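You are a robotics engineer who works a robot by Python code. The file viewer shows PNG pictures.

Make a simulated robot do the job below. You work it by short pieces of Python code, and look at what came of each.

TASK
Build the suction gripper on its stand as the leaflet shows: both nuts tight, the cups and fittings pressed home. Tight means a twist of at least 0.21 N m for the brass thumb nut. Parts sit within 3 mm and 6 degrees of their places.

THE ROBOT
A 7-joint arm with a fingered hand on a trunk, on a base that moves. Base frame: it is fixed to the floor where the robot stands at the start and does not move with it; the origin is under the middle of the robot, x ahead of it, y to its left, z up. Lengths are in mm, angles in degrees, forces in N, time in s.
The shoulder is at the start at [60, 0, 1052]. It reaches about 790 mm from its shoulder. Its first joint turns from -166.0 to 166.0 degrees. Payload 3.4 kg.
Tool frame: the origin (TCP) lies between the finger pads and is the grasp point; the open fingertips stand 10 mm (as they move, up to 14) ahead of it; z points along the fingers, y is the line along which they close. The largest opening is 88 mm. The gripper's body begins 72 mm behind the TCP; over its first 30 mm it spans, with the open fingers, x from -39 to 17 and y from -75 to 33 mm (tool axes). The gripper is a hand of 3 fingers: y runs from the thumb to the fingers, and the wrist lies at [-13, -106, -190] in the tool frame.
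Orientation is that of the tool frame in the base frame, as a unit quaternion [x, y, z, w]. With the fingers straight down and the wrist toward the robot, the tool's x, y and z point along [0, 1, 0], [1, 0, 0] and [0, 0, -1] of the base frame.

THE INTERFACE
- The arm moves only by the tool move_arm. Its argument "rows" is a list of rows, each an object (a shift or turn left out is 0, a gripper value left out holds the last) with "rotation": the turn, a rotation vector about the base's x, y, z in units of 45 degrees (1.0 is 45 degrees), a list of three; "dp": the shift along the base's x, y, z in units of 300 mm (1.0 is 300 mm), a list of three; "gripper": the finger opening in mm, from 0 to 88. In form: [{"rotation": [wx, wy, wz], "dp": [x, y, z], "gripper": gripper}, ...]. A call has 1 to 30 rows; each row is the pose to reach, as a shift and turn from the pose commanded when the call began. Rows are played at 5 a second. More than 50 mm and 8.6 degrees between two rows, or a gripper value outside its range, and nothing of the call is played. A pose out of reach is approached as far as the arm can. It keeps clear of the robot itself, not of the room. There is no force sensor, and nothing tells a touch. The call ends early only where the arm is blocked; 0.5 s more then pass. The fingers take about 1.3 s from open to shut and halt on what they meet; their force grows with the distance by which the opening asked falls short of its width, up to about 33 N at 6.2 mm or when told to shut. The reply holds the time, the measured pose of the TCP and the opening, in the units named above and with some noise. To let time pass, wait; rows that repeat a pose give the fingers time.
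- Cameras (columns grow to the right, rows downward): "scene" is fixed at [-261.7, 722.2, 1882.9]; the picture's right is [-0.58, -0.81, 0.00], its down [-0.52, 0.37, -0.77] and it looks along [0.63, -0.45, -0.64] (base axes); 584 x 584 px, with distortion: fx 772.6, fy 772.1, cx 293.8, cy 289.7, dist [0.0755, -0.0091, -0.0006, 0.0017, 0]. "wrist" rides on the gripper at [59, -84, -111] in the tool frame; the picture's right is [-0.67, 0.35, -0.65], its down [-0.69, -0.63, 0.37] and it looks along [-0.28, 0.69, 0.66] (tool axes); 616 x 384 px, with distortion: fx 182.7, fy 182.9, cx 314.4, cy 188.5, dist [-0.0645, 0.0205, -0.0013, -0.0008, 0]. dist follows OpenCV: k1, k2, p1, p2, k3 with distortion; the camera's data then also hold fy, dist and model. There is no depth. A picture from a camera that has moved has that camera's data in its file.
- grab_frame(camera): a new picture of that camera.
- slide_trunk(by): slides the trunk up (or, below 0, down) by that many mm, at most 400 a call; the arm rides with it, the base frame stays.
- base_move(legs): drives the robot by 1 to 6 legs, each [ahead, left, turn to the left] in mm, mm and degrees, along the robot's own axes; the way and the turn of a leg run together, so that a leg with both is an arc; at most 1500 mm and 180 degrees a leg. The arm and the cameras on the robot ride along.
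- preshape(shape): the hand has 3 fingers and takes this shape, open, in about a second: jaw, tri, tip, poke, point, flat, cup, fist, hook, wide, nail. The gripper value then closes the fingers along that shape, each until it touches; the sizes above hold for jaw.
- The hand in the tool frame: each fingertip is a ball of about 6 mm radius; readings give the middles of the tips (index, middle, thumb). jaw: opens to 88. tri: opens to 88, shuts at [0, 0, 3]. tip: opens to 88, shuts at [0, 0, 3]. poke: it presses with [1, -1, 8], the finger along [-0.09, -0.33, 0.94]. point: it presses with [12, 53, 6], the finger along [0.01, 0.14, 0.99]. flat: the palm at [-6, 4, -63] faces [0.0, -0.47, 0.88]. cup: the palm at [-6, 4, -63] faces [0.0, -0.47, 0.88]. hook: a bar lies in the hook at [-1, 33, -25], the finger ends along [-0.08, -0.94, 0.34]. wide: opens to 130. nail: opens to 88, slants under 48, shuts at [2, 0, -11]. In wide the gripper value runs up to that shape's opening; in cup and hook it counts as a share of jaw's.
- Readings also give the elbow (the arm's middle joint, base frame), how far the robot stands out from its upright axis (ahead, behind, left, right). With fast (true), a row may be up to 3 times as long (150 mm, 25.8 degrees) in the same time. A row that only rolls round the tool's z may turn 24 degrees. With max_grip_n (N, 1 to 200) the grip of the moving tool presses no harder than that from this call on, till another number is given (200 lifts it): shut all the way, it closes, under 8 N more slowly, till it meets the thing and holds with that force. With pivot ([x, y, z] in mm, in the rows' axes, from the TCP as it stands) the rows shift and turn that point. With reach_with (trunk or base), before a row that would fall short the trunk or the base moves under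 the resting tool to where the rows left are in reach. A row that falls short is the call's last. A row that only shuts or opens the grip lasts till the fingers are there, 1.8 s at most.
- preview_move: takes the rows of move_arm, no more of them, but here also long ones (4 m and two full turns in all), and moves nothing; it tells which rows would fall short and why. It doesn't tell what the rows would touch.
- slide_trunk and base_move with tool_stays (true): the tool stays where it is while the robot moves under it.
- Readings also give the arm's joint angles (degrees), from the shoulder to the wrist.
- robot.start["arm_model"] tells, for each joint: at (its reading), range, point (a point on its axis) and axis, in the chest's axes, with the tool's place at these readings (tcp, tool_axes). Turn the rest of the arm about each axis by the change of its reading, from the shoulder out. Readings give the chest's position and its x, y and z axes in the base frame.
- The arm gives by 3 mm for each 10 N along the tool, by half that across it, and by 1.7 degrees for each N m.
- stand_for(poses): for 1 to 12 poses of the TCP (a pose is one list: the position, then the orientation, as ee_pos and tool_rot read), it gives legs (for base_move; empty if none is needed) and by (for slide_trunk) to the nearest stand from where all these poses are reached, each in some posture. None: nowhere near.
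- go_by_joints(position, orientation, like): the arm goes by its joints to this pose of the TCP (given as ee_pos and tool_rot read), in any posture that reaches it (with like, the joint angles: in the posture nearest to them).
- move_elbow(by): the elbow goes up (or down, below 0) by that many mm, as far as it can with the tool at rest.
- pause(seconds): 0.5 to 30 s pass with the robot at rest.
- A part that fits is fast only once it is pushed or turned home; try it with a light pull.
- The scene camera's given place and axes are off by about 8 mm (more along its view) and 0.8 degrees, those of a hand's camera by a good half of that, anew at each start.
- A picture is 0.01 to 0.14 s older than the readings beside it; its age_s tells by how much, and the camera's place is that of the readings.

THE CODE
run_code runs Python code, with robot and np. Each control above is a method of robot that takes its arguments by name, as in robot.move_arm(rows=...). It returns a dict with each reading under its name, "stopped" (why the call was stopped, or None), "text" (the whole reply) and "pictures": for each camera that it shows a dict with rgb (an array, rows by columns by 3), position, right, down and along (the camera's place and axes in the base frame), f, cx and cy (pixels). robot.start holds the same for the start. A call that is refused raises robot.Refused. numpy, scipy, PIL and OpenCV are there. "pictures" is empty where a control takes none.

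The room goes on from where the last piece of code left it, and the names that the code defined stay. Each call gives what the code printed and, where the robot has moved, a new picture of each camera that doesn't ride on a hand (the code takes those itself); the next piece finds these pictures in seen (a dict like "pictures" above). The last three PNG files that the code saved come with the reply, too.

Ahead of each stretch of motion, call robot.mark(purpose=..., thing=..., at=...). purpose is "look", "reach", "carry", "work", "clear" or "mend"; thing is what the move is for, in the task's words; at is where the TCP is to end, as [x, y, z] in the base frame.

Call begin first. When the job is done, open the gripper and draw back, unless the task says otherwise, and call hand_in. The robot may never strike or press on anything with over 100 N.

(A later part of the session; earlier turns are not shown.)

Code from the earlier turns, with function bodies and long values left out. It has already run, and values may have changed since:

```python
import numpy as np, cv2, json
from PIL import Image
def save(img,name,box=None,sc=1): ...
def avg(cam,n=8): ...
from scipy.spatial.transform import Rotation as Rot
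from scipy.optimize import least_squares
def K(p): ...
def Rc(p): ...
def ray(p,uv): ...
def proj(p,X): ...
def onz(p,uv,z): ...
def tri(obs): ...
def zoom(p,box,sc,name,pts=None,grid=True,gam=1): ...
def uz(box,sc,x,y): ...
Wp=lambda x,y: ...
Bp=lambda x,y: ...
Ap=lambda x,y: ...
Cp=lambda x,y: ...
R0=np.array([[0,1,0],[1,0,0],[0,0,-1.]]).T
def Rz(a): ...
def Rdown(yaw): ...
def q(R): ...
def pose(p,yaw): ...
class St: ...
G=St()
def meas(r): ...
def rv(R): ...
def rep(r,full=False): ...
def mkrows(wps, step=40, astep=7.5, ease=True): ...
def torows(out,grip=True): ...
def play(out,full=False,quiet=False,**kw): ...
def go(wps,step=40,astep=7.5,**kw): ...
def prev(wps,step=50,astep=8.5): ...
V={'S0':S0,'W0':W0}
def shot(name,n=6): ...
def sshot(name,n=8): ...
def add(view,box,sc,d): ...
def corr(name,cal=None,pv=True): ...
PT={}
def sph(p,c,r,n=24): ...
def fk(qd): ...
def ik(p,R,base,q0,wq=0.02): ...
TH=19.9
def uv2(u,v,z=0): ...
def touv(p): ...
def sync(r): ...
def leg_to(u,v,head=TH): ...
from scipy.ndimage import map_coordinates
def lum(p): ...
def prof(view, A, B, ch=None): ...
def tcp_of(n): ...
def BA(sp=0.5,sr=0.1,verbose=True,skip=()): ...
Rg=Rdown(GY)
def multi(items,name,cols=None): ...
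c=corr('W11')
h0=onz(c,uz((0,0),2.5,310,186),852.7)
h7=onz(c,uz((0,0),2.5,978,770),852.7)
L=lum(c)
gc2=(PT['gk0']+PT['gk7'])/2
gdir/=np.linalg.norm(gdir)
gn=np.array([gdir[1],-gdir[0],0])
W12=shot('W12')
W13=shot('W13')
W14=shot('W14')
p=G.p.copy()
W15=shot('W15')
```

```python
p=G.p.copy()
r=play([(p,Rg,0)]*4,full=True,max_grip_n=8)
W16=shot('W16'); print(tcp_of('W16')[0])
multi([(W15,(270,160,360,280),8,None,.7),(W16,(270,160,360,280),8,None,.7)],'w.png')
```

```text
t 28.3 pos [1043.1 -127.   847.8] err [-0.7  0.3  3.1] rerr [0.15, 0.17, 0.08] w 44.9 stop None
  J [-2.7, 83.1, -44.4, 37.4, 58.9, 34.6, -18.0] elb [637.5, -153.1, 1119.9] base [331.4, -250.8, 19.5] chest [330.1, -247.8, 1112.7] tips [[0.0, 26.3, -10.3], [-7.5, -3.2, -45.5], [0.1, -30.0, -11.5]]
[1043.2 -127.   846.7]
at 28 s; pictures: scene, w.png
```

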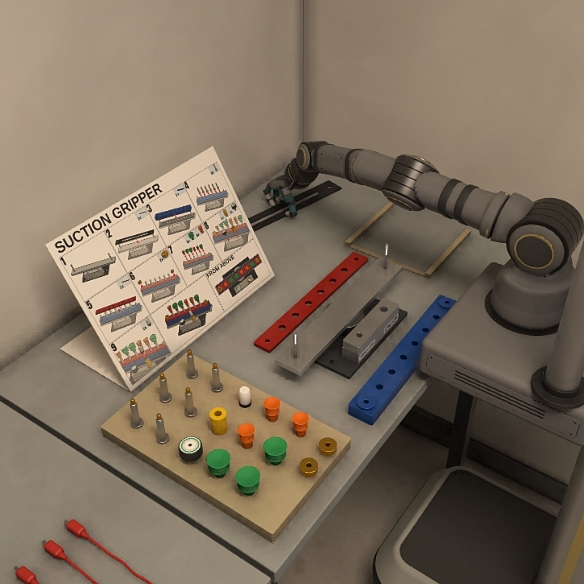

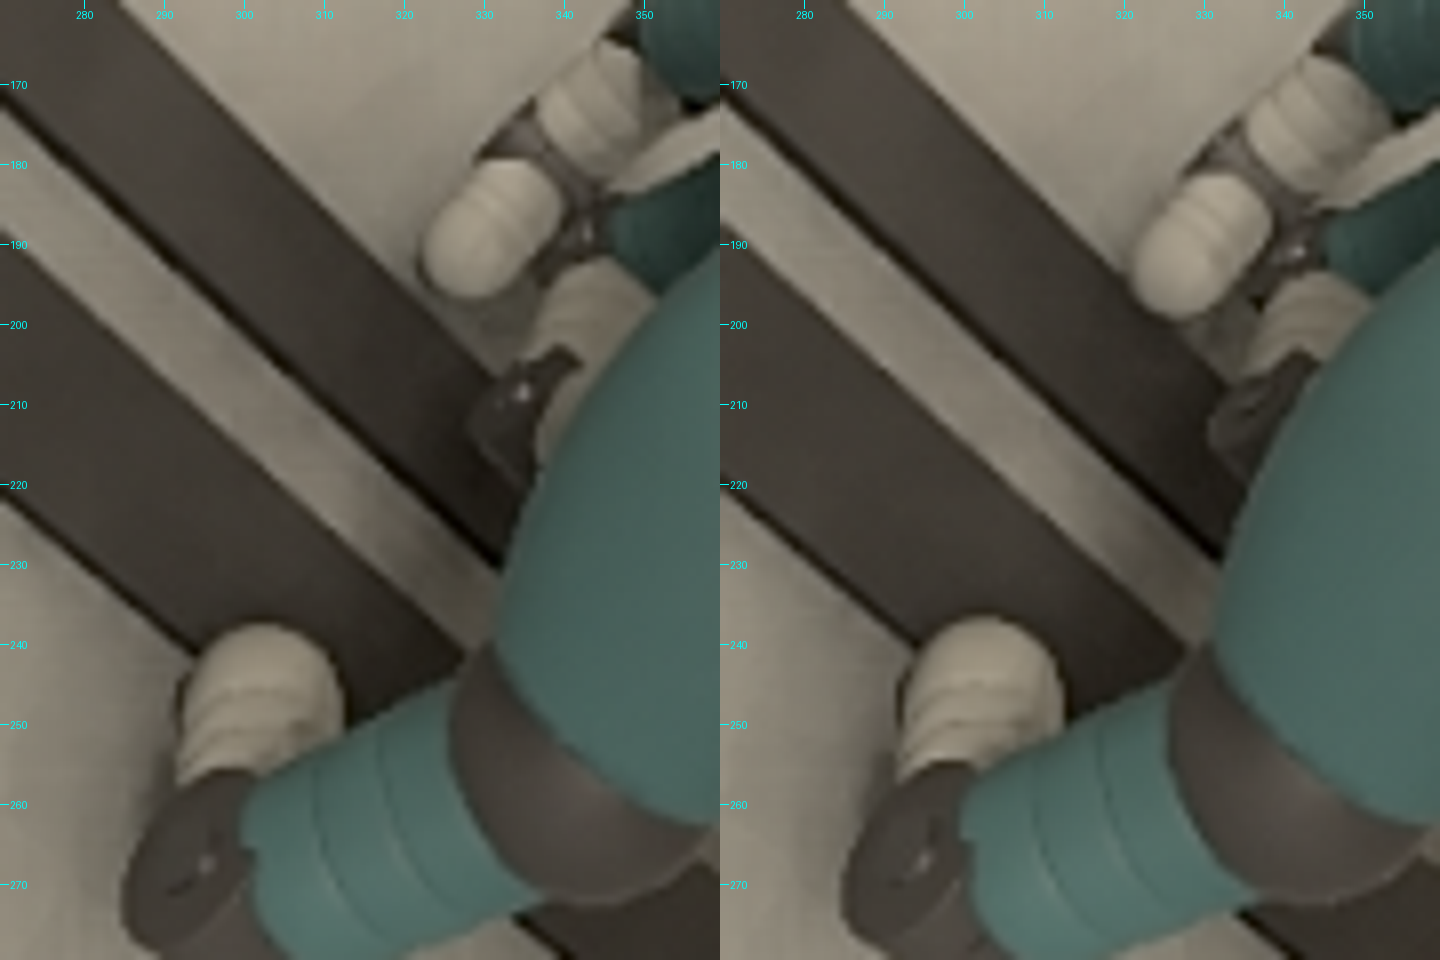

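```python
p=G.p.copy(); p[2]=846.7
r=play([(p,Rg,0)]*5,full=True,max_grip_n=10)
W17=shot('W17'); print(tcp_of('W17')[0])
multi([(W14,(270,160,360,280),8,None,.7),(W17,(270,160,360,280),8,None,.7)],'w.png')
```

```text
t 29.4 pos [1043.2 -127.   848. ] err [-0.6  0.3  1.3] rerr [0.14, 0.33, 0.08] w 44.9 stop None
  J [-2.7, 83.0, -44.4, 37.5, 58.9, 34.7, -18.0] elb [637.5, -153.1, 1119.9] base [331.5, -250.8, 19.5] chest [330.4, -247.6, 1112.7] tips [[0.0, 26.3, -10.3], [-7.5, -3.2, -45.5], [0.1, -30.0, -11.5]]
[1043.2 -127.   847. ]
at 29 s; pictures: scene, w.png
```

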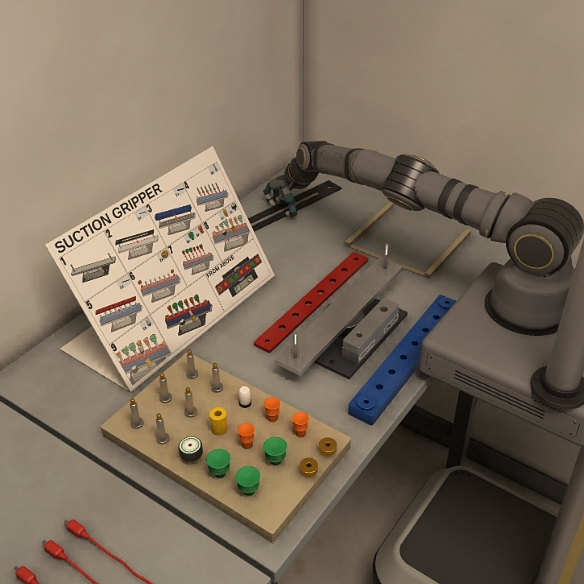

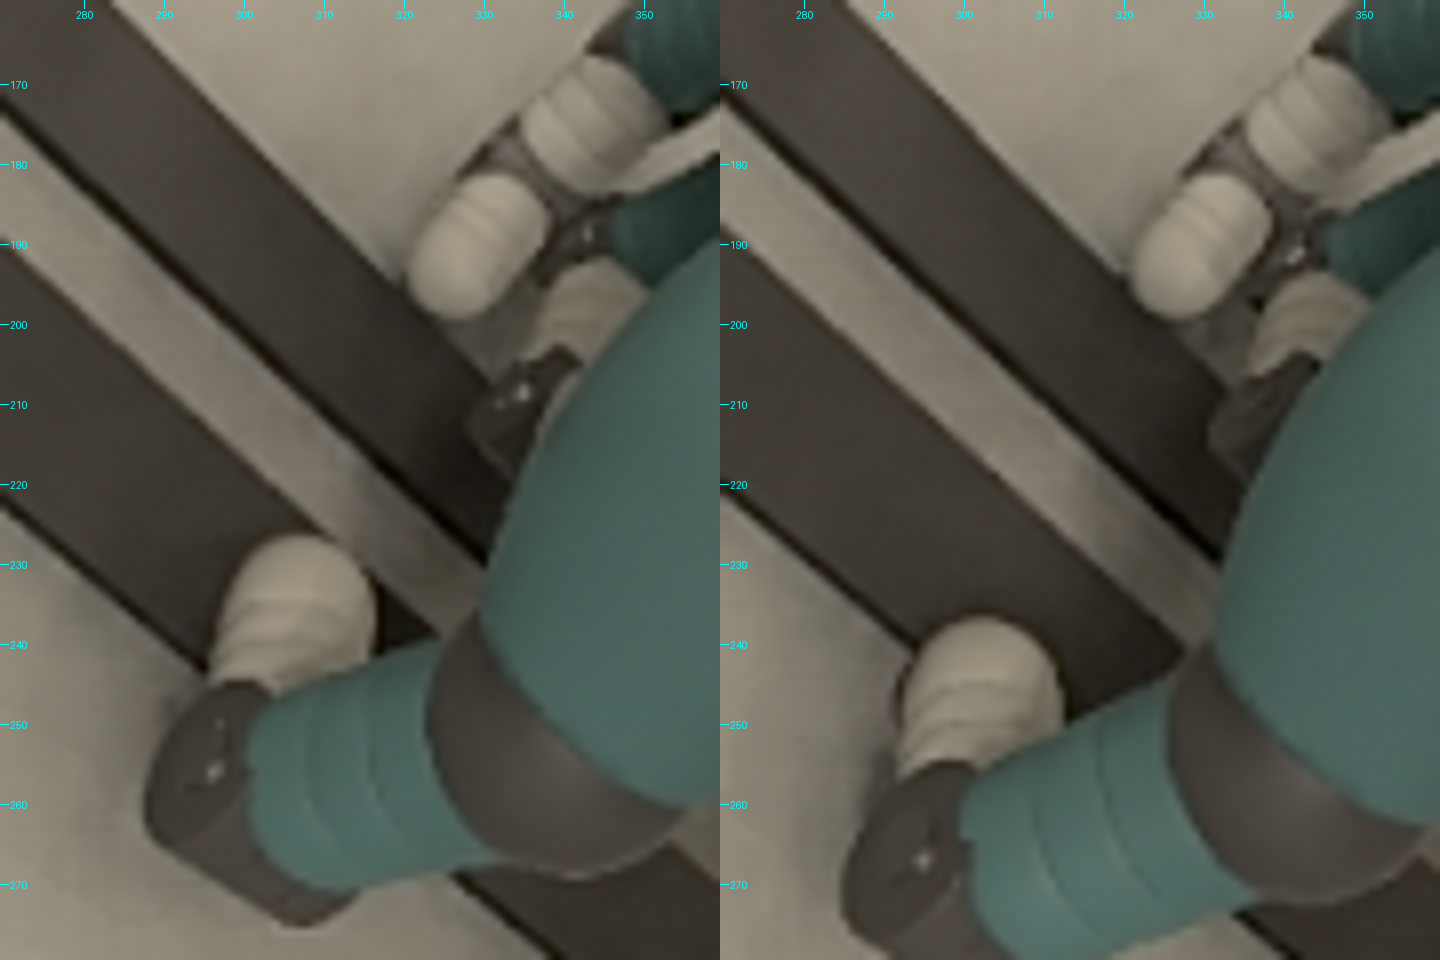

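```python
CT=corr('Wtool')
def onplane(c,uv,n,d):
    r_=ray(c,uv); n=np.array(n,float); return c['position']+r_*(d-c['position']@n)/(r_@n)
def edges_tool(vn,xs=(15,30,60,100),z=-5.5):
    L=lum(V[vn]); 
    for x in xs:
        t=np.arange(-40,40,.1); X=np.stack([np.full_like(t,x),t,np.full_like(t,z)],1); pr=map_coordinates(L,proj(CT,X)[:,::-1].T,order=3)
        mid=(np.median(pr[t<-33])+np.median(pr[(np.abs(t)>12)&(np.abs(t)<20)]))/2
        print(vn,x,t[1:][np.diff(np.sign(pr-mid))!=0])
edges_tool('W14',z=-4.7);edges_tool('W15',z=-5.5);edges_tool('W17',z=-5.5)
multi([(W17,(285,228,321,264),18,None,.6),(W17,(312,178,348,214),18,None,.6),(W14,(285,220,321,256),18,None,.6),(W15,(312,178,348,214),18,None,.6)],'w.png',2)
for x in (2,3,4): print(x,onplane(CT,(291.3,247),[1,0,0],x),onplane(CT,(293,242.3),[1,0,0],x),onplane(CT,(321.7,193),[1,0,0],x-.6))
```

```text
W14 15 [-27.7  -6.8   2.8  24.1]
W14 30 [-27.6  -6.8   2.5  24.2]
W14 60 [-27.7  -6.9   2.6  24.1]
W14 100 [-27.8  -7.1   2.2  24.1]
W15 15 [-27.4  -6.7   2.7  24.3]
W15 30 [-27.5  -6.7   2.8  24.3]
W15 60 [-27.5  -6.9   2.5  24.1]
W15 100 [-27.8  -7.    2.3  24.1]
W17 15 [-26.9  -6.3   3.3  24.6]
W17 30 [-26.9  -6.1   3.1  24.9]
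W17 60 [-27.1  -6.3   2.9  24.7]
W17 100 [-27.2  -6.4   2.9  24.6]
2 [  2.  -28.3   0.1] [  2.  -24.    1.2] [ 1.4 29.2 -4.2]
3 [  3.  -29.3  -1.9] [  3.  -25.1  -0.9] [ 2.4 27.1 -6.2]
4 [  4.  -30.4  -4. ] [  4.  -26.2  -3. ] [ 3.4 25.1 -8.1]
at 29 s; pictures: w.png
```

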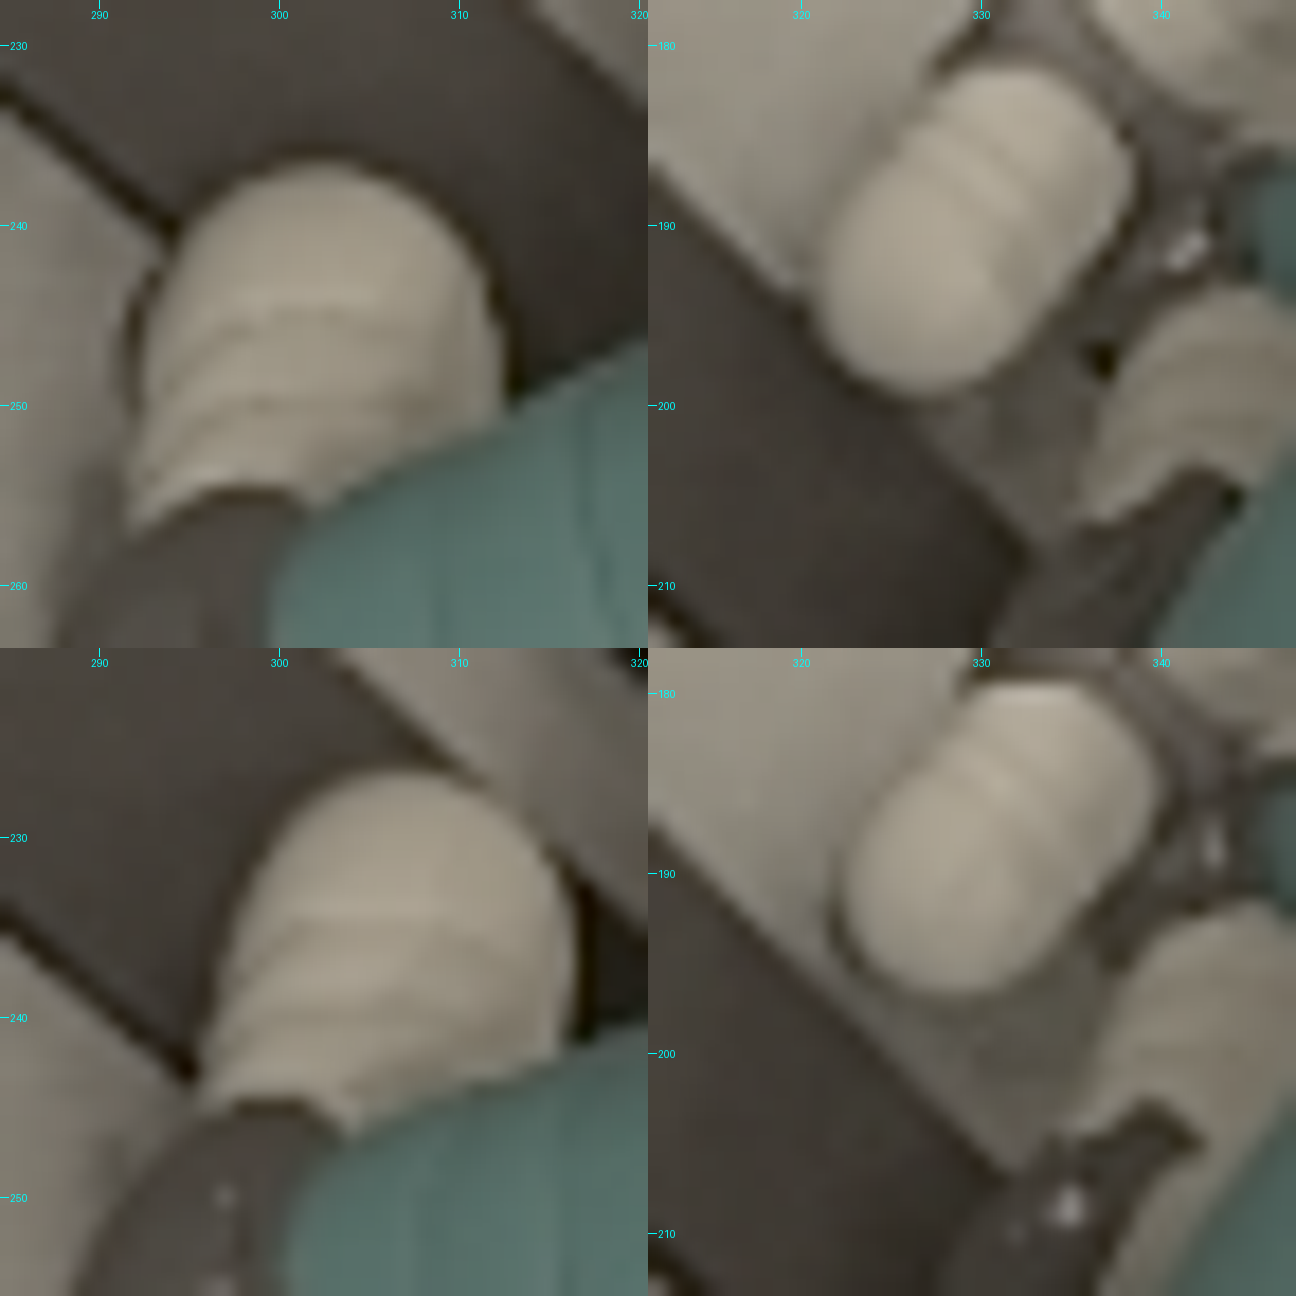

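```python
robot.mark(purpose='carry',thing='black gasket',at=[625,8,975])
p=G.p.copy()
r=play([(p+[0,0,k],Rg,0) for k in (2,6,13,21)],full=True)
W18=shot('W18');S18=sshot('S18'); print(tcp_of('W18')[0]); edges_tool('W18',z=-5.5)
zoom(W18,(0,0,616,384),2.5,'w.png',gam=.7); zoom(S18,(240,160,360,245),10,'a.png',gam=.7)
```

```text
t 30.9 pos [1045.3 -126.4  866.2] err [ 1.5  0.9 -1.5] rerr [0.08, 0.09, 0.08] w 42.0 stop None
  J [-3.6, 79.9, -44.3, 40.0, 58.3, 35.6, -18.6] elb [634.3, -150.6, 1135.2] base [331.5, -250.8, 19.5] chest [332.3, -247.2, 1111.8] tips [[0.1, 27.2, -9.7], [-7.0, -2.4, -47.3], [-0.8, -28.1, -9.8]]
[1044.1 -126.4  866.9]
W18 15 [-26.8  -6.2  -0.7  23.7]
W18 30 [-27.5  -7.1  -2.   22.3]
W18 60 [-29.   -9.4  -2.5  19.4]
W18 100 [-31.1 -11.8 -10.8  16. ]
at 31 s; pictures: scene, w.png, a.png
```

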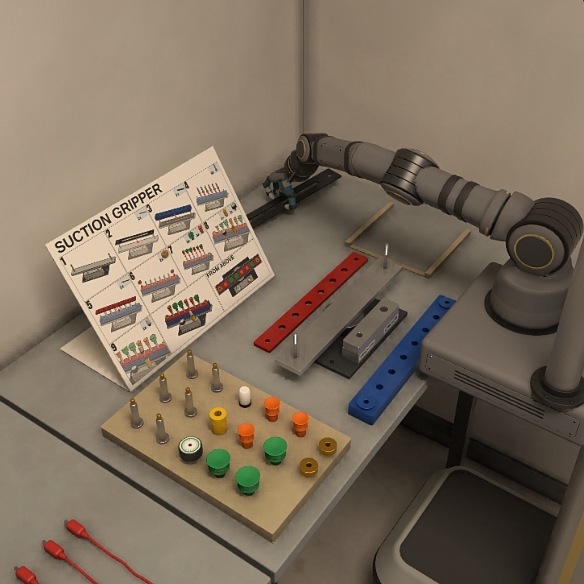

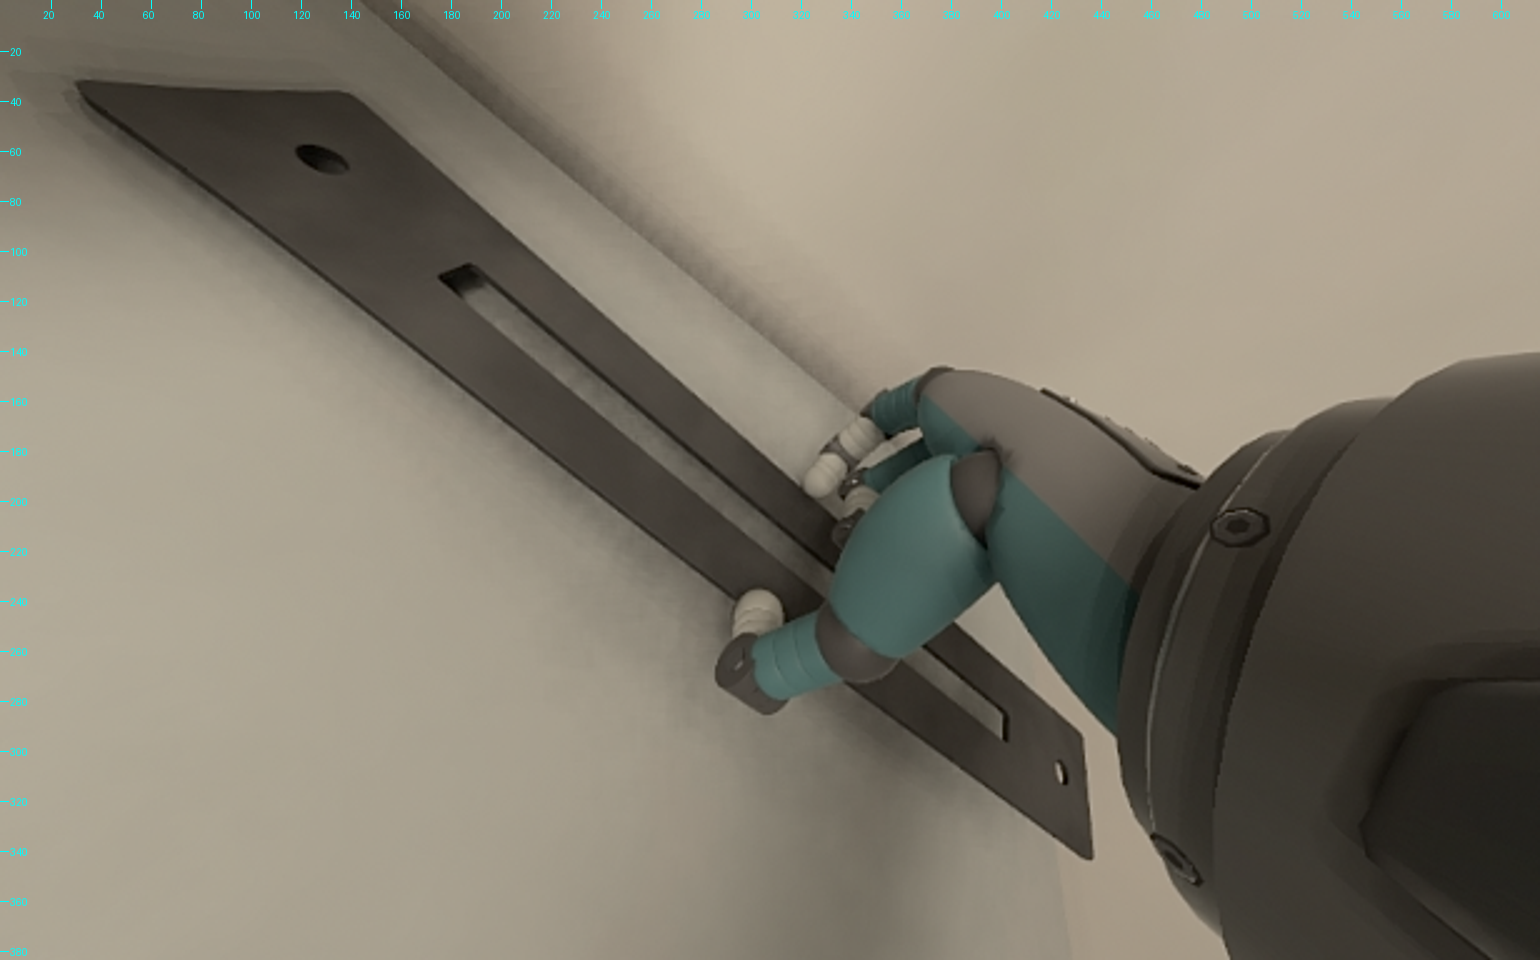

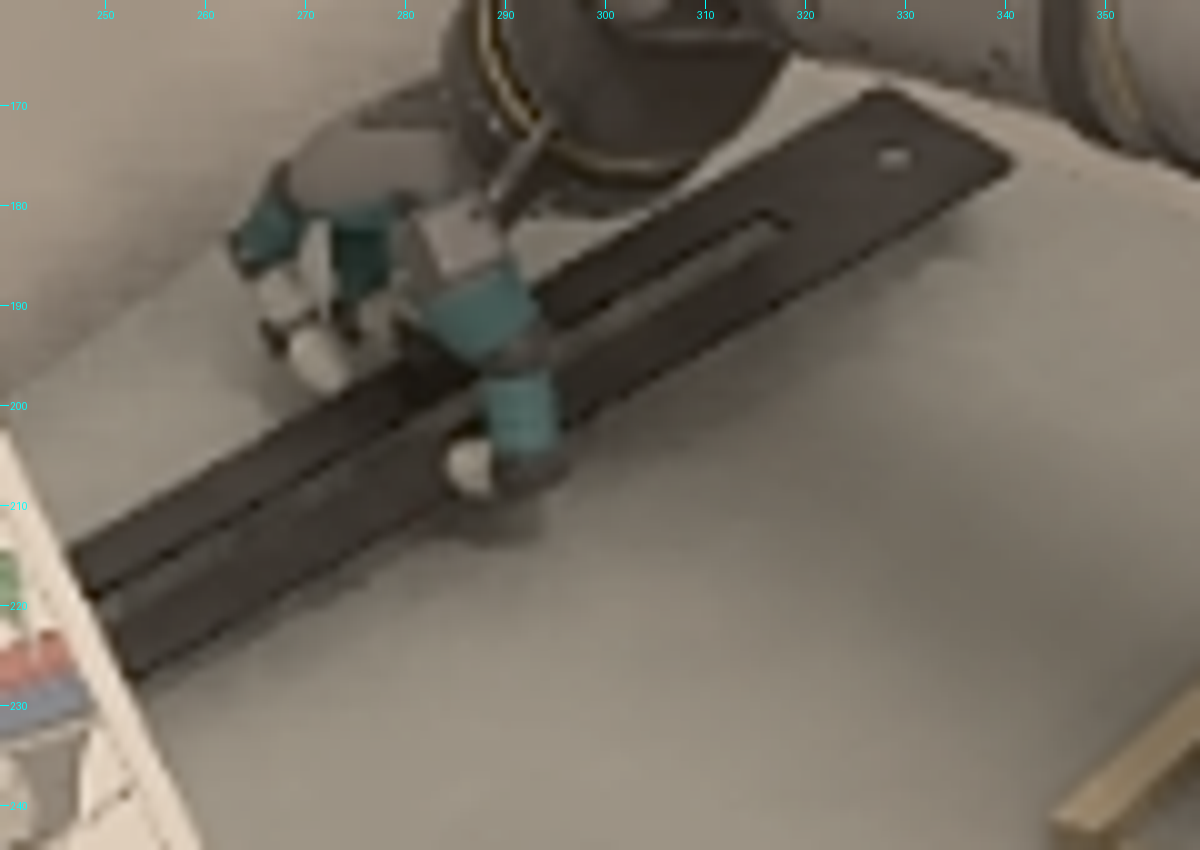

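```python
from scipy.ndimage import gaussian_filter, spline_filter
def rgbf(c,sig=0.0):
    a=np.asarray(c['rgb'],float); return a
def search_edges(c,X,T,rng=2.5,pol=None,chan=None,step=0.1,mask=None):
    # X points (n,3), T tangents; returns measured 2d points, 2d normals, strengths
    uv=proj(c,X); t2=proj(c,X+T*0.05)-uv; t2/=np.linalg.norm(t2,axis=1)[:,None]+1e-12; n2=np.stack([t2[:,1],-t2[:,0]],1)
    ts=np.arange(-rng-.5,rng+.5+1e-6,step); Pn=uv[:,None,:]+ts[None,:,None]*n2[:,None,:]
    A=np.asarray(c['rgb'],float); imgs=[A@np.array(chan,float)] if chan is not None else [A[...,i] for i in range(3)]
    k=int(round(1.0/step)); gs=[]
    for im in imgs:
        pr=0
        for o in(-.6,0,.6):
            Q=Pn+o*t2[:,None,:]; pr=pr+map_coordinates(im,[Q[...,1],Q[...,0]],order=3,mode='nearest')/3
        gs.append(pr[:,k:]-pr[:,:-k])
    g=np.sqrt(sum(x*x for x in gs)/len(gs)) if (pol is None) else gs[0]*np.asarray(pol).reshape(-1,1)
    tt=(ts[k:]+ts[:-k])/2; i=g.argmax(1); st=g[np.arange(len(i)),i]; ok=(i>0)&(i<len(tt)-1)
    h,w_=A.shape[:2]; ok&=(uv[:,0]>3)&(uv[:,0]<w_-4)&(uv[:,1]>3)&(uv[:,1]<h-4)
    if mask is not None: ok&=mask(uv)
    return uv+tt[i][:,None]*n2,n2,st,ok
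def line_pts(a,b,sp=4,trim=2):
    a=np.array(a,float);b=np.array(b,float);L=np.linalg.norm(b-a);d=(b-a)/L; n=max(2,int((L-2*trim)/sp)); t=np.linspace(trim,L-trim,n)
    return a+t[:,None]*d,np.tile(d,(n,1))
def circ_pts(c,r,n=24,a0=0,a1=360):
    t=np.radians(np.linspace(a0,a1,n,endpoint=(a1-a0<360))); return np.array(c,float)+r*np.stack([np.cos(t),np.sin(t),0*t],1),np.stack([-np.sin(t),np.cos(t),0*t],1)
def cat(L): return np.vstack([a for a,b in L]),np.vstack([b for a,b in L])
def efit(model,x0,cams,prior=None,rngs=(4,2.5,1.5,1.2),minst=5,masks=None,sig=0.25,chan=None,ret=False):
    # model(x,cam)->X,T[,pol]
    x=np.array(x0,float)
    for rng in rngs:
        D=[]
        for j,c in enumerate(cams):
            m=model(x,c); M,N,st,ok=search_edges(c,m[0],m[1],rng,pol=m[2] if len(m)>2 else None,chan=chan,mask=masks[j] if masks else None); ok&=st>minst
            D.append((M,N,ok,np.clip(st/15,.3,1)))
        def f(y):
            r=[(((proj(c,model(y,c)[0])-M)*N).sum(1)*w_)[ok]/sig for c,(M,N,ok,w_) in zip(cams,D)]
            if prior is not None: r.append(prior(y))
            return np.concatenate(r)
        o=least_squares(f,x,loss='cauchy',f_scale=1.5,x_scale='jac'); x=o.x
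    try: sd=np.sqrt(np.diag(np.linalg.inv(o.jac.T@o.jac)))
    except Exception: sd=x*0+99
    info=[(int(ok.sum()),len(ok),round(float(np.median(np.abs(((proj(c,model(x,c)[0])-M)*N).sum(1)[ok]))),2) if ok.any() else None) for c,(M,N,ok,w_) in zip(cams,D)]
    return x,sd,info
def Rpose(x): return Rz(x[3])@Rot.from_euler('y',x[4],degrees=True).as_matrix()@Rot.from_euler('x',x[5],degrees=True).as_matrix()
# part frame: x across (depth), y along the bar (left +), z up, origin top centre
GK=dict(L=360,W=50,t=2.3,sw=11.7,sl=242,hr=4.6)
def gasket_model(x,c,g=None,side=None):
    g=g or GK; R=Rpose(x); o=np.array(x[:3]); cl=R.T@(c['position']-o); L,W,t=g['L']/2,g['W']/2,g['t']; E=[]
    E.append(line_pts([-W,-L,-t if cl[0]<-W else 0],[-W,L,-t if cl[0]<-W else 0],6,5)); E.append(line_pts([W,-L,-t if cl[0]>W else 0],[W,L,-t if cl[0]>W else 0],6,5))
    X1,T1=line_pts([-25,0,0],[25,0,0],3,6)
    E.append((X1+[0,L,-t if cl[1]>L else 0],T1));E.append((X1+[0,-L,-t if cl[1]<-L else 0],T1))
    X,T=cat(E); return X@R.T+o,T@R.T
def polymask(polys):
    m=np.ones((600,640),np.uint8)
    for p_ in polys: cv2.fillPoly(m,[np.array(p_,np.int32)],0)
    return lambda uv: m[np.clip(uv[:,1].round().astype(int),0,599),np.clip(uv[:,0].round().astype(int),0,639)]>0
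HAND=[[(282,225),(312,225),(312,190),(345,150),(380,140),(616,130),(616,384),(470,384),(445,300),(398,238),(350,282),(305,292),(282,275)]]
hm=polymask(HAND)
# shape from views with the gasket on the table
def mdl(y,c): return gasket_model(list(y[:3])+[y[3],0,0],c,dict(GK,L=y[4],W=y[5],t=y[6]))
y,sd,info=efit(mdl,[1041.6,-127.4,852.7,6.1,360,50,2.3],[corr('W4'),corr('W5'),corr('W3')],masks=[polymask([[(262,262),(300,240),(300,300),(262,300)]]),polymask([[(275,235),(330,225),(365,262),(340,275),(305,292),(275,275)]]),polymask([[(325,160),(360,150),(400,200),(320,200)]])])
with np.printoptions(precision=2): print(y,sd,info)
GK.update(L=y[4],W=y[5],t=y[6])
x,sd,info=efit(gasket_model,[1043,-126.5,871.5,6.1,0,-5],[corr('W18')],masks=[hm],rngs=(8,5,3,2,1.5))
with np.printoptions(precision=2): print(x,sd,info)
zoom(W18,(0,0,616,384),2.5,'w.png',proj(corr('W18'),gasket_model(x,corr('W18'))[0]),gam=.7)
```

```text
[1042.07 -127.91  851.96    6.1   361.55   50.15    2.58] [0.1  0.11 0.23 0.02 0.47 0.18 0.3 ] [(125, 140, 0.1), (113, 140, 0.1), (111, 140, 0.1)]
[1045.73 -127.4   871.09    6.23    0.     -5.23] [0.04 0.3  0.1  0.04 0.12 0.06] [(112, 140, 0.01)]
at 31 s; pictures: w.png
```

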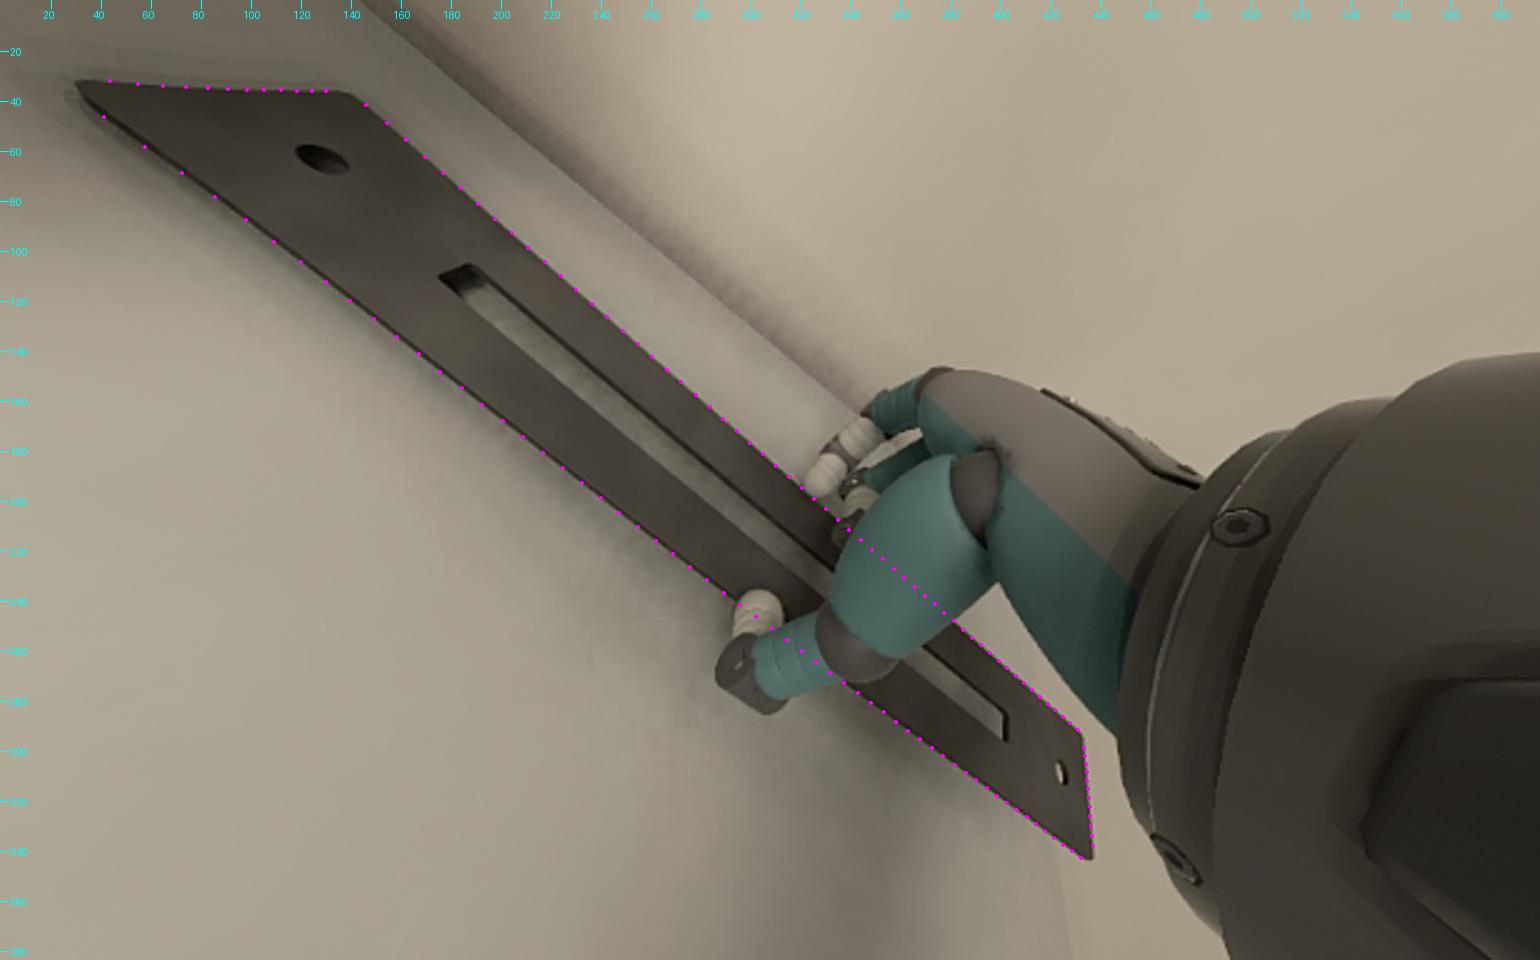

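```python
def held(vn,x):
    tp,tR=tcp_of(vn); return tR.T@(np.array(x[:3])-tp),tR.T@Rpose(x)
def tool_for(H,p,R): 
    Rt=R@H[1].T; return np.array(p)-Rt@H[0],Rt
def xpose(p,R):
    e=Rot.from_matrix(R).as_euler('ZYX',degrees=True); return np.array([*p,*e])
def predict(vn,H):
    tp,tR=tcp_of(vn); return xpose(tp+tR@H[0],tR@H[1])
HG=held('W18',x); print(HG[0],rv(R0@HG[1]))
pt,Rt=tool_for(HG,uv2(735,-480,1015),Rz(TH))
p=G.p.copy()
r=go([(p+[0,0,12],None,0),(p+[-15,-4,50],Rot.from_rotvec(np.radians(rv(Rt@G.R.T))*.2).as_matrix()@G.R,0),(pt,Rt,0)],step=[12,20,25],full=True)
W19=shot('W19')
x,sd,info=efit(gasket_model,predict('W19',HG),[corr('W19')],masks=[hm],rngs=(8,5,3,2,1.5))
H2=held('W19',x)
with np.printoptions(precision=2): print(x,sd,info,H2[0],rv(R0@H2[1]))
zoom(W19,(0,0,616,384),2.5,'w.png',proj(corr('W19'),gasket_model(x,corr('W19'))[0]),gam=.7)
```

```text
[-1.2  1.5 -4.2] [-5.3 -0.   0.1]
t 34.0 pos [ 852.4 -200.5 1011.8] err [-0.2 -0.3  0.9] rerr [0.1, -0.04, -0.24] w 41.8 stop None
  J [-13.2, 20.8, -43.2, 110.0, 62.9, 36.7, -69.3] elb [497.1, -186.0, 1348.3] base [331.5, -250.8, 19.5] chest [331.9, -247.5, 1112.0] tips [[0.1, 27.2, -9.7], [-7.3, -2.0, -48.6], [-0.8, -28.1, -9.8]]
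[ 852.47 -203.72 1014.08   16.92    5.24   -1.45] [0.43 1.46 0.3  0.26 0.48 0.33] [(30, 140, 0.61)] [-3.78 -2.15 -2.4 ] [-6.53  5.22 -2.88]
at 34 s; pictures: scene, w.png
```

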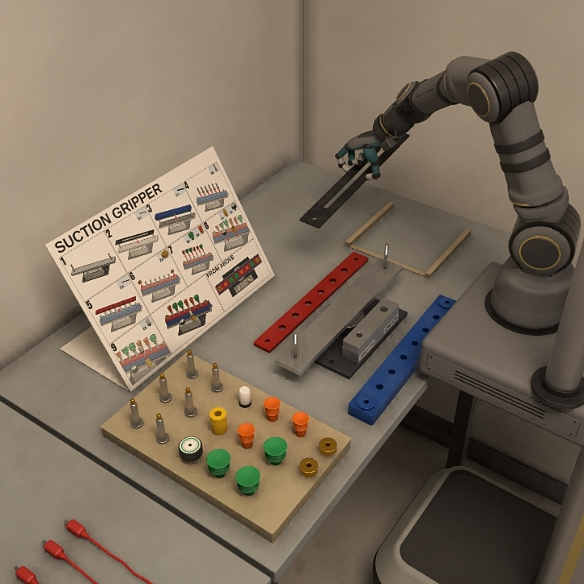

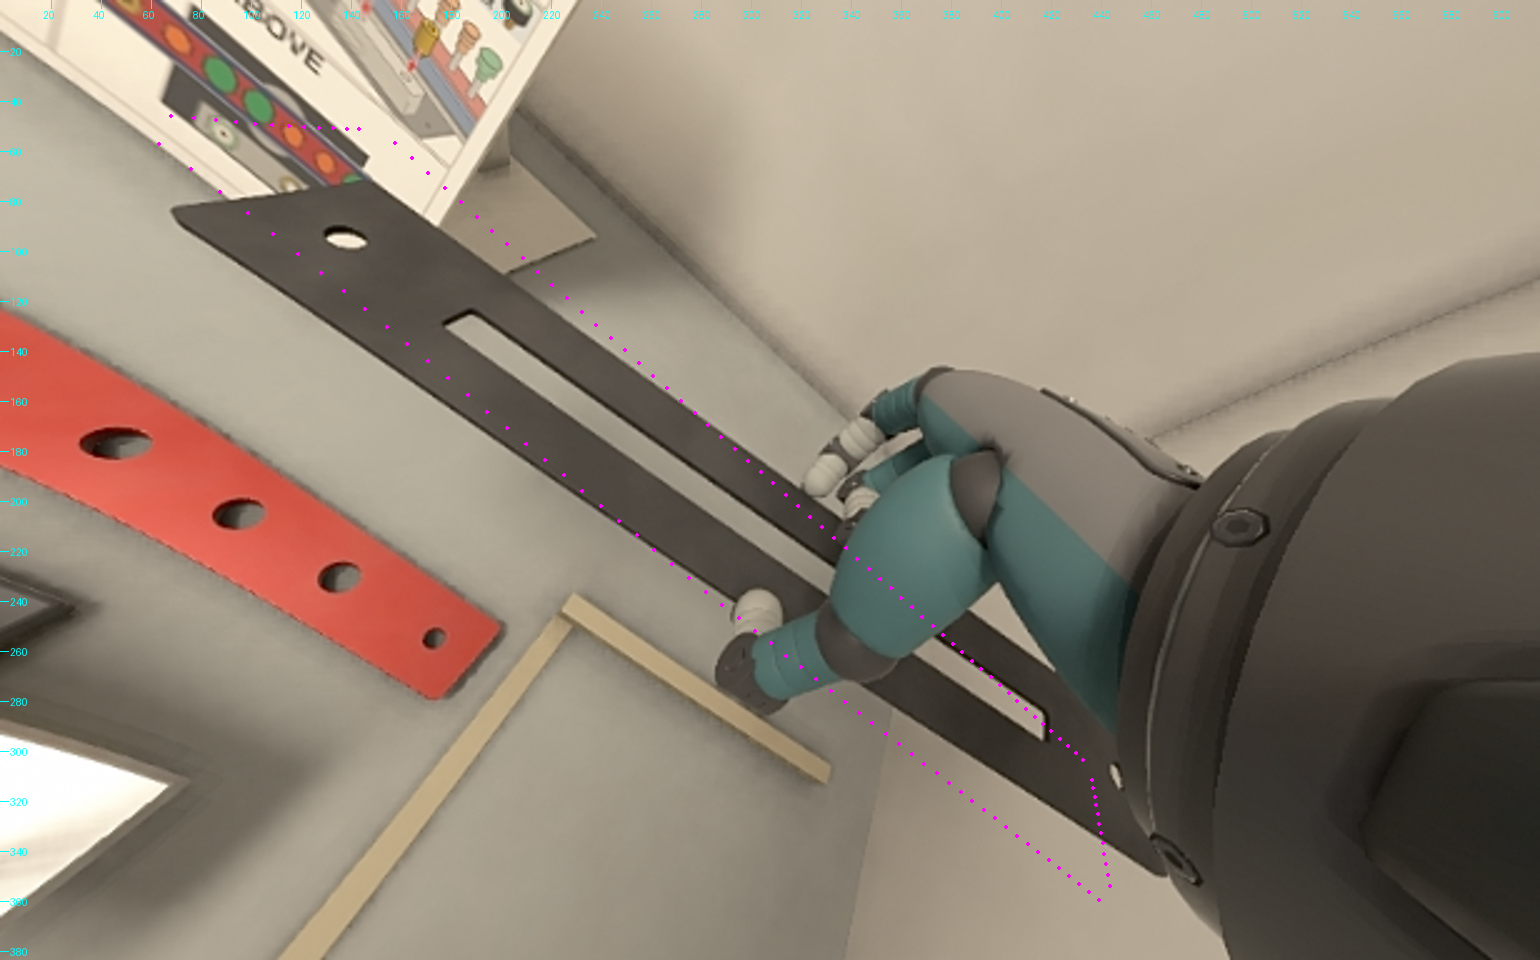

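```python
def fit_gasket(vn,H,tilts=range(-12,9,3)):
    best=None
    for d in tilts:
        x0=predict(vn,H); x0[5]+=d
        x,sd,info=efit(gasket_model,x0,[corr(vn)],masks=[hm],rngs=(5,3,2,1.5))
        sc=info[0][0]/(1+5*(info[0][2] or 9))
        if best is None or sc>best[0]: best=(sc,x,sd,info)
    _,x,sd,info=best; H2=held(vn,x)
    with np.printoptions(precision=2): print(x,sd,info,H2[0],rv(R0@H2[1]),'uv',touv(x[:3]))
    return x,H2
x,HG=fit_gasket('W19',HG)
zoom(W19,(0,0,616,384),2.5,'w.png',proj(corr('W19'),gasket_model(x,corr('W19'))[0]),gam=.7)
multi([(W19,(285,228,321,264),18,None,.6),(W19,(312,178,348,214),18,None,.6)],'a.png',2)
```

```text
[ 847.2  -179.77 1013.7    19.06    0.66   -8.33] [0.17 0.48 0.15 0.06 0.15 0.1 ] [(88, 140, 0.03)] [20.41  0.93  0.2 ] [-13.54   0.74  -0.55] uv [ 735.43 -457.41 1013.7 ]
at 34 s; pictures: w.png, a.png
```

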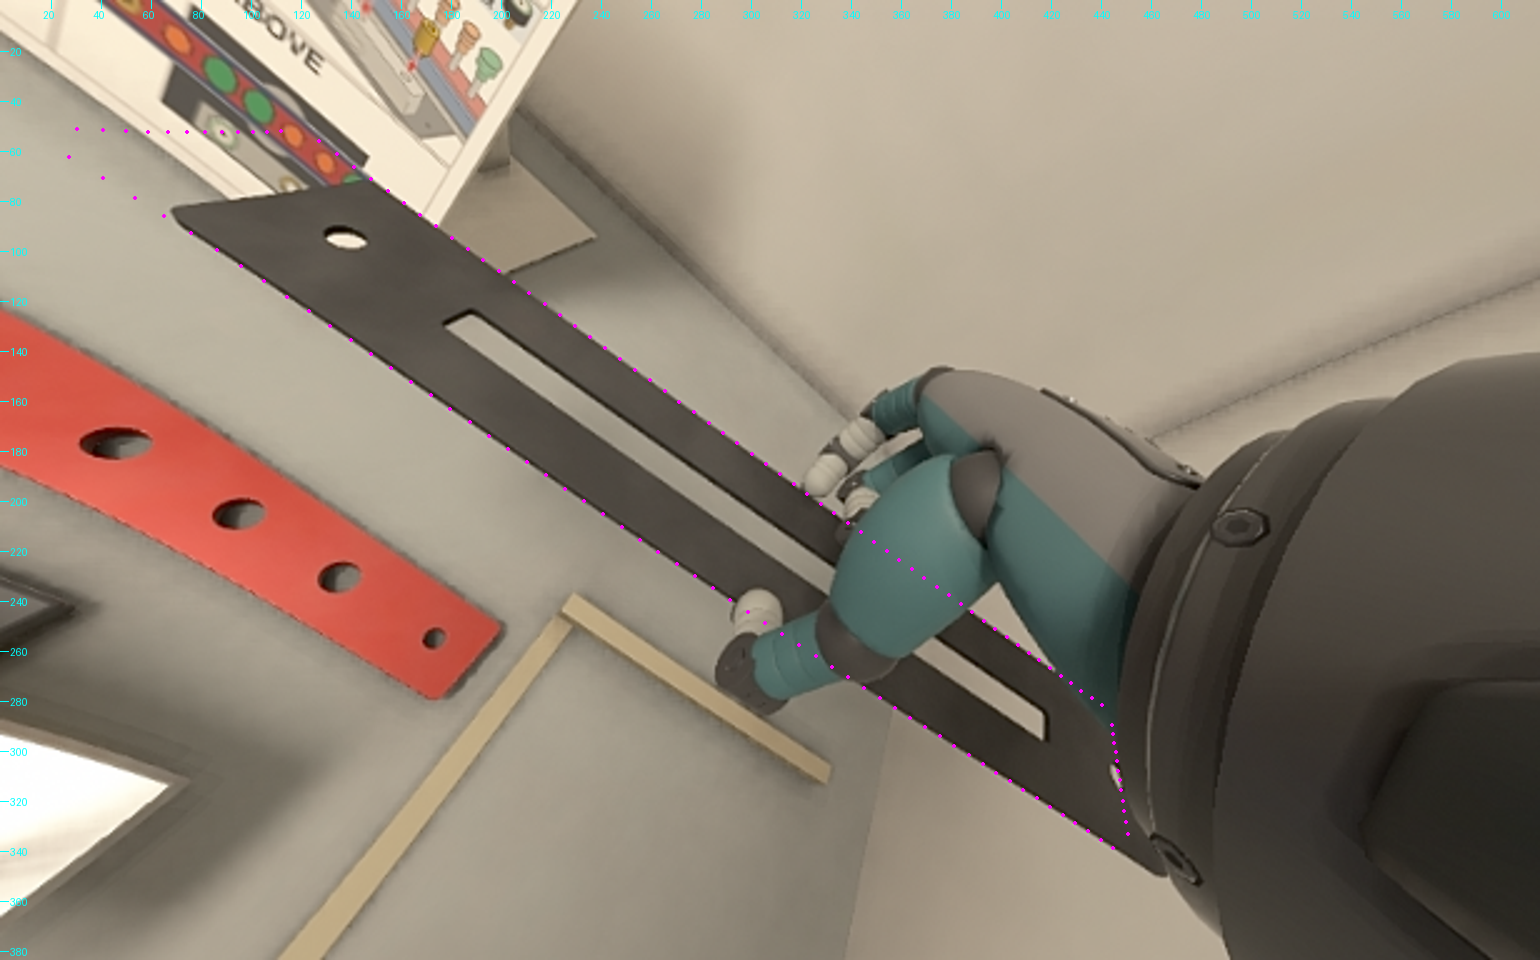

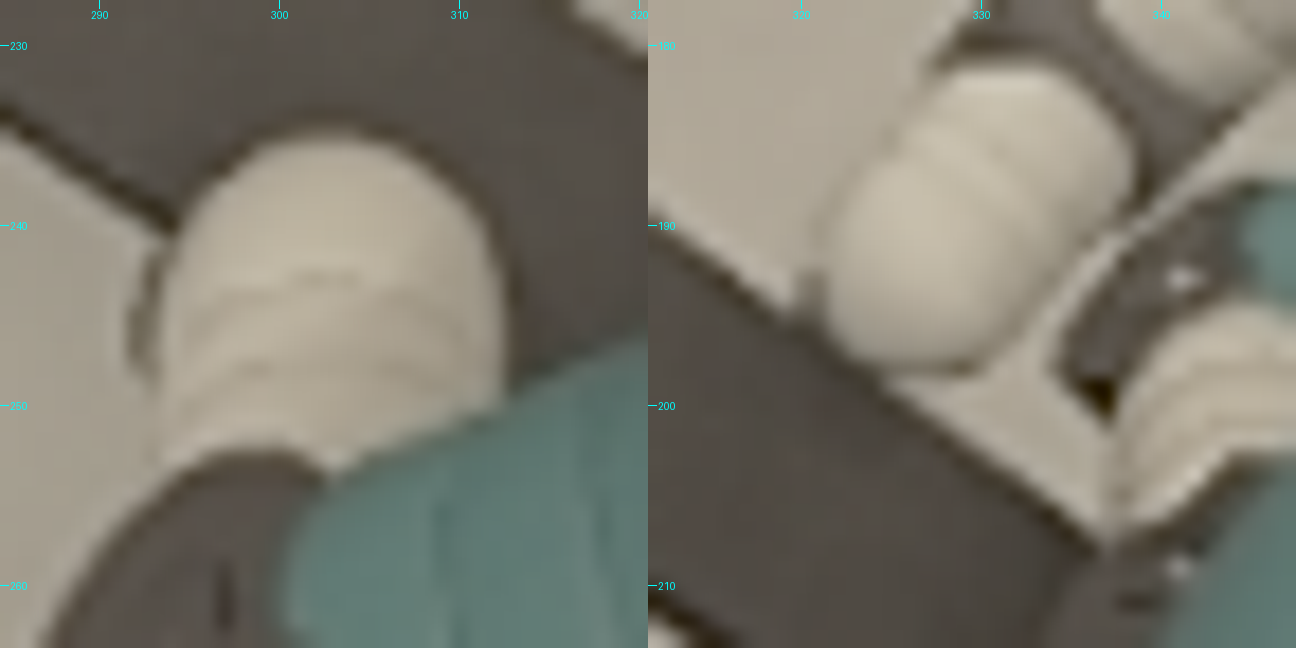

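```python
def gasket_model(x,c,g=None):
    g=g or GK; R=Rpose(x); o=np.array(x[:3]); cl=R.T@(c['position']-o); L,W,t=g['L']/2,g['W']/2,g['t']; E=[]
    E.append(line_pts([-W,-175,-t if cl[0]<-W else 0],[-W,175,-t if cl[0]<-W else 0],8,1)); E.append(line_pts([W,-175,-t if cl[0]>W else 0],[W,175,-t if cl[0]>W else 0],8,1))
    X1,T1=line_pts([-25,0,0],[25,0,0],3,6)
    E.append((X1+[0,L,-t if cl[1]>L else 0],T1));E.append((X1+[0,-L,-t if cl[1]<-L else 0],T1))
    X2,T2=line_pts([-5,0,0],[5,0,0],1.5,1.5); sl=g['sl']/2
    E.append((X2+[0,sl,-t if cl[1]<sl else 0],T2));E.append((X2+[0,-sl,-t if cl[1]>-sl else 0],T2))
    for sy in(160,-160):
        X3,T3=circ_pts([0,sy,0],g['hr'],16); far=((X3-[0,sy,0])[:,:2]@(np.array([0,sy])-cl[:2]))>0; X3[far,2]=-t; E.append((X3,T3))
    X,T=cat(E); return X@R.T+o,T@R.T
HAND=[[(288,230),(314,230),(316,190),(345,150),(380,140),(616,130),(616,384),(490,384),(462,345),(443,295),(415,265),(397,238),(352,276),(305,288),(284,275)]]
hm=polymask(HAND)
def fit_gasket(vn,H,tilts=(0,),extra=()):
    best=None
    for d in tilts:
        x0=predict(vn,H); x0[5]+=d
        x,sd,info=efit(gasket_model,x0,[corr(vn)]+[e[0] for e in extra],masks=[hm]+[e[1] for e in extra],rngs=(5,3,2,1.5))
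        sc=info[0][0]/(1+5*(info[0][2] or 9))
        if best is None or sc>best[0]: best=(sc,x,sd,info)
    _,x,sd,info=best; H2=held(vn,x)
    with np.printoptions(precision=2): print(x,sd,info,H2[0],rv(R0@H2[1]),'uv',touv(x[:3]))
    return x,H2
HG=(np.array([-1.2,1.2,-4.2]),HG[1])
x,HG=fit_gasket('W19',HG)
y,sd,info=efit(lambda y,c: gasket_model(y[:6],c,dict(GK,L=y[6],W=y[7],t=y[8],sl=y[9],hr=y[10])),list(x)+[GK[k] for k in('L','W','t','sl','hr')],[corr('W19')],masks=[hm],rngs=(1.5,1.2))
with np.printoptions(precision=2): print(y,sd,info)
zoom(W19,(0,0,616,384),2.5,'w.png',proj(corr('W19'),gasket_model(x,corr('W19'))[0]),gam=.7)
```

```text
[ 854.44 -198.55 1015.69   18.92   -0.58   -8.85] [0.1  0.33 0.1  0.05 0.17 0.09] [(110, 150, 0.1)] [ 0.56  1.44 -3.61] [-14.07  -0.49  -0.72] uv [ 735.84 -477.53 1015.69]
[ 854.69 -199.82 1015.89   19.09   -0.11   -8.45  360.48   50.37    2.18  243.77    4.42] [0.08 0.21 0.14 0.05 0.27 0.07 0.4  0.24 0.23 0.34 0.1 ] [(110, 150, 0.06)]
at 34 s; pictures: w.png
```

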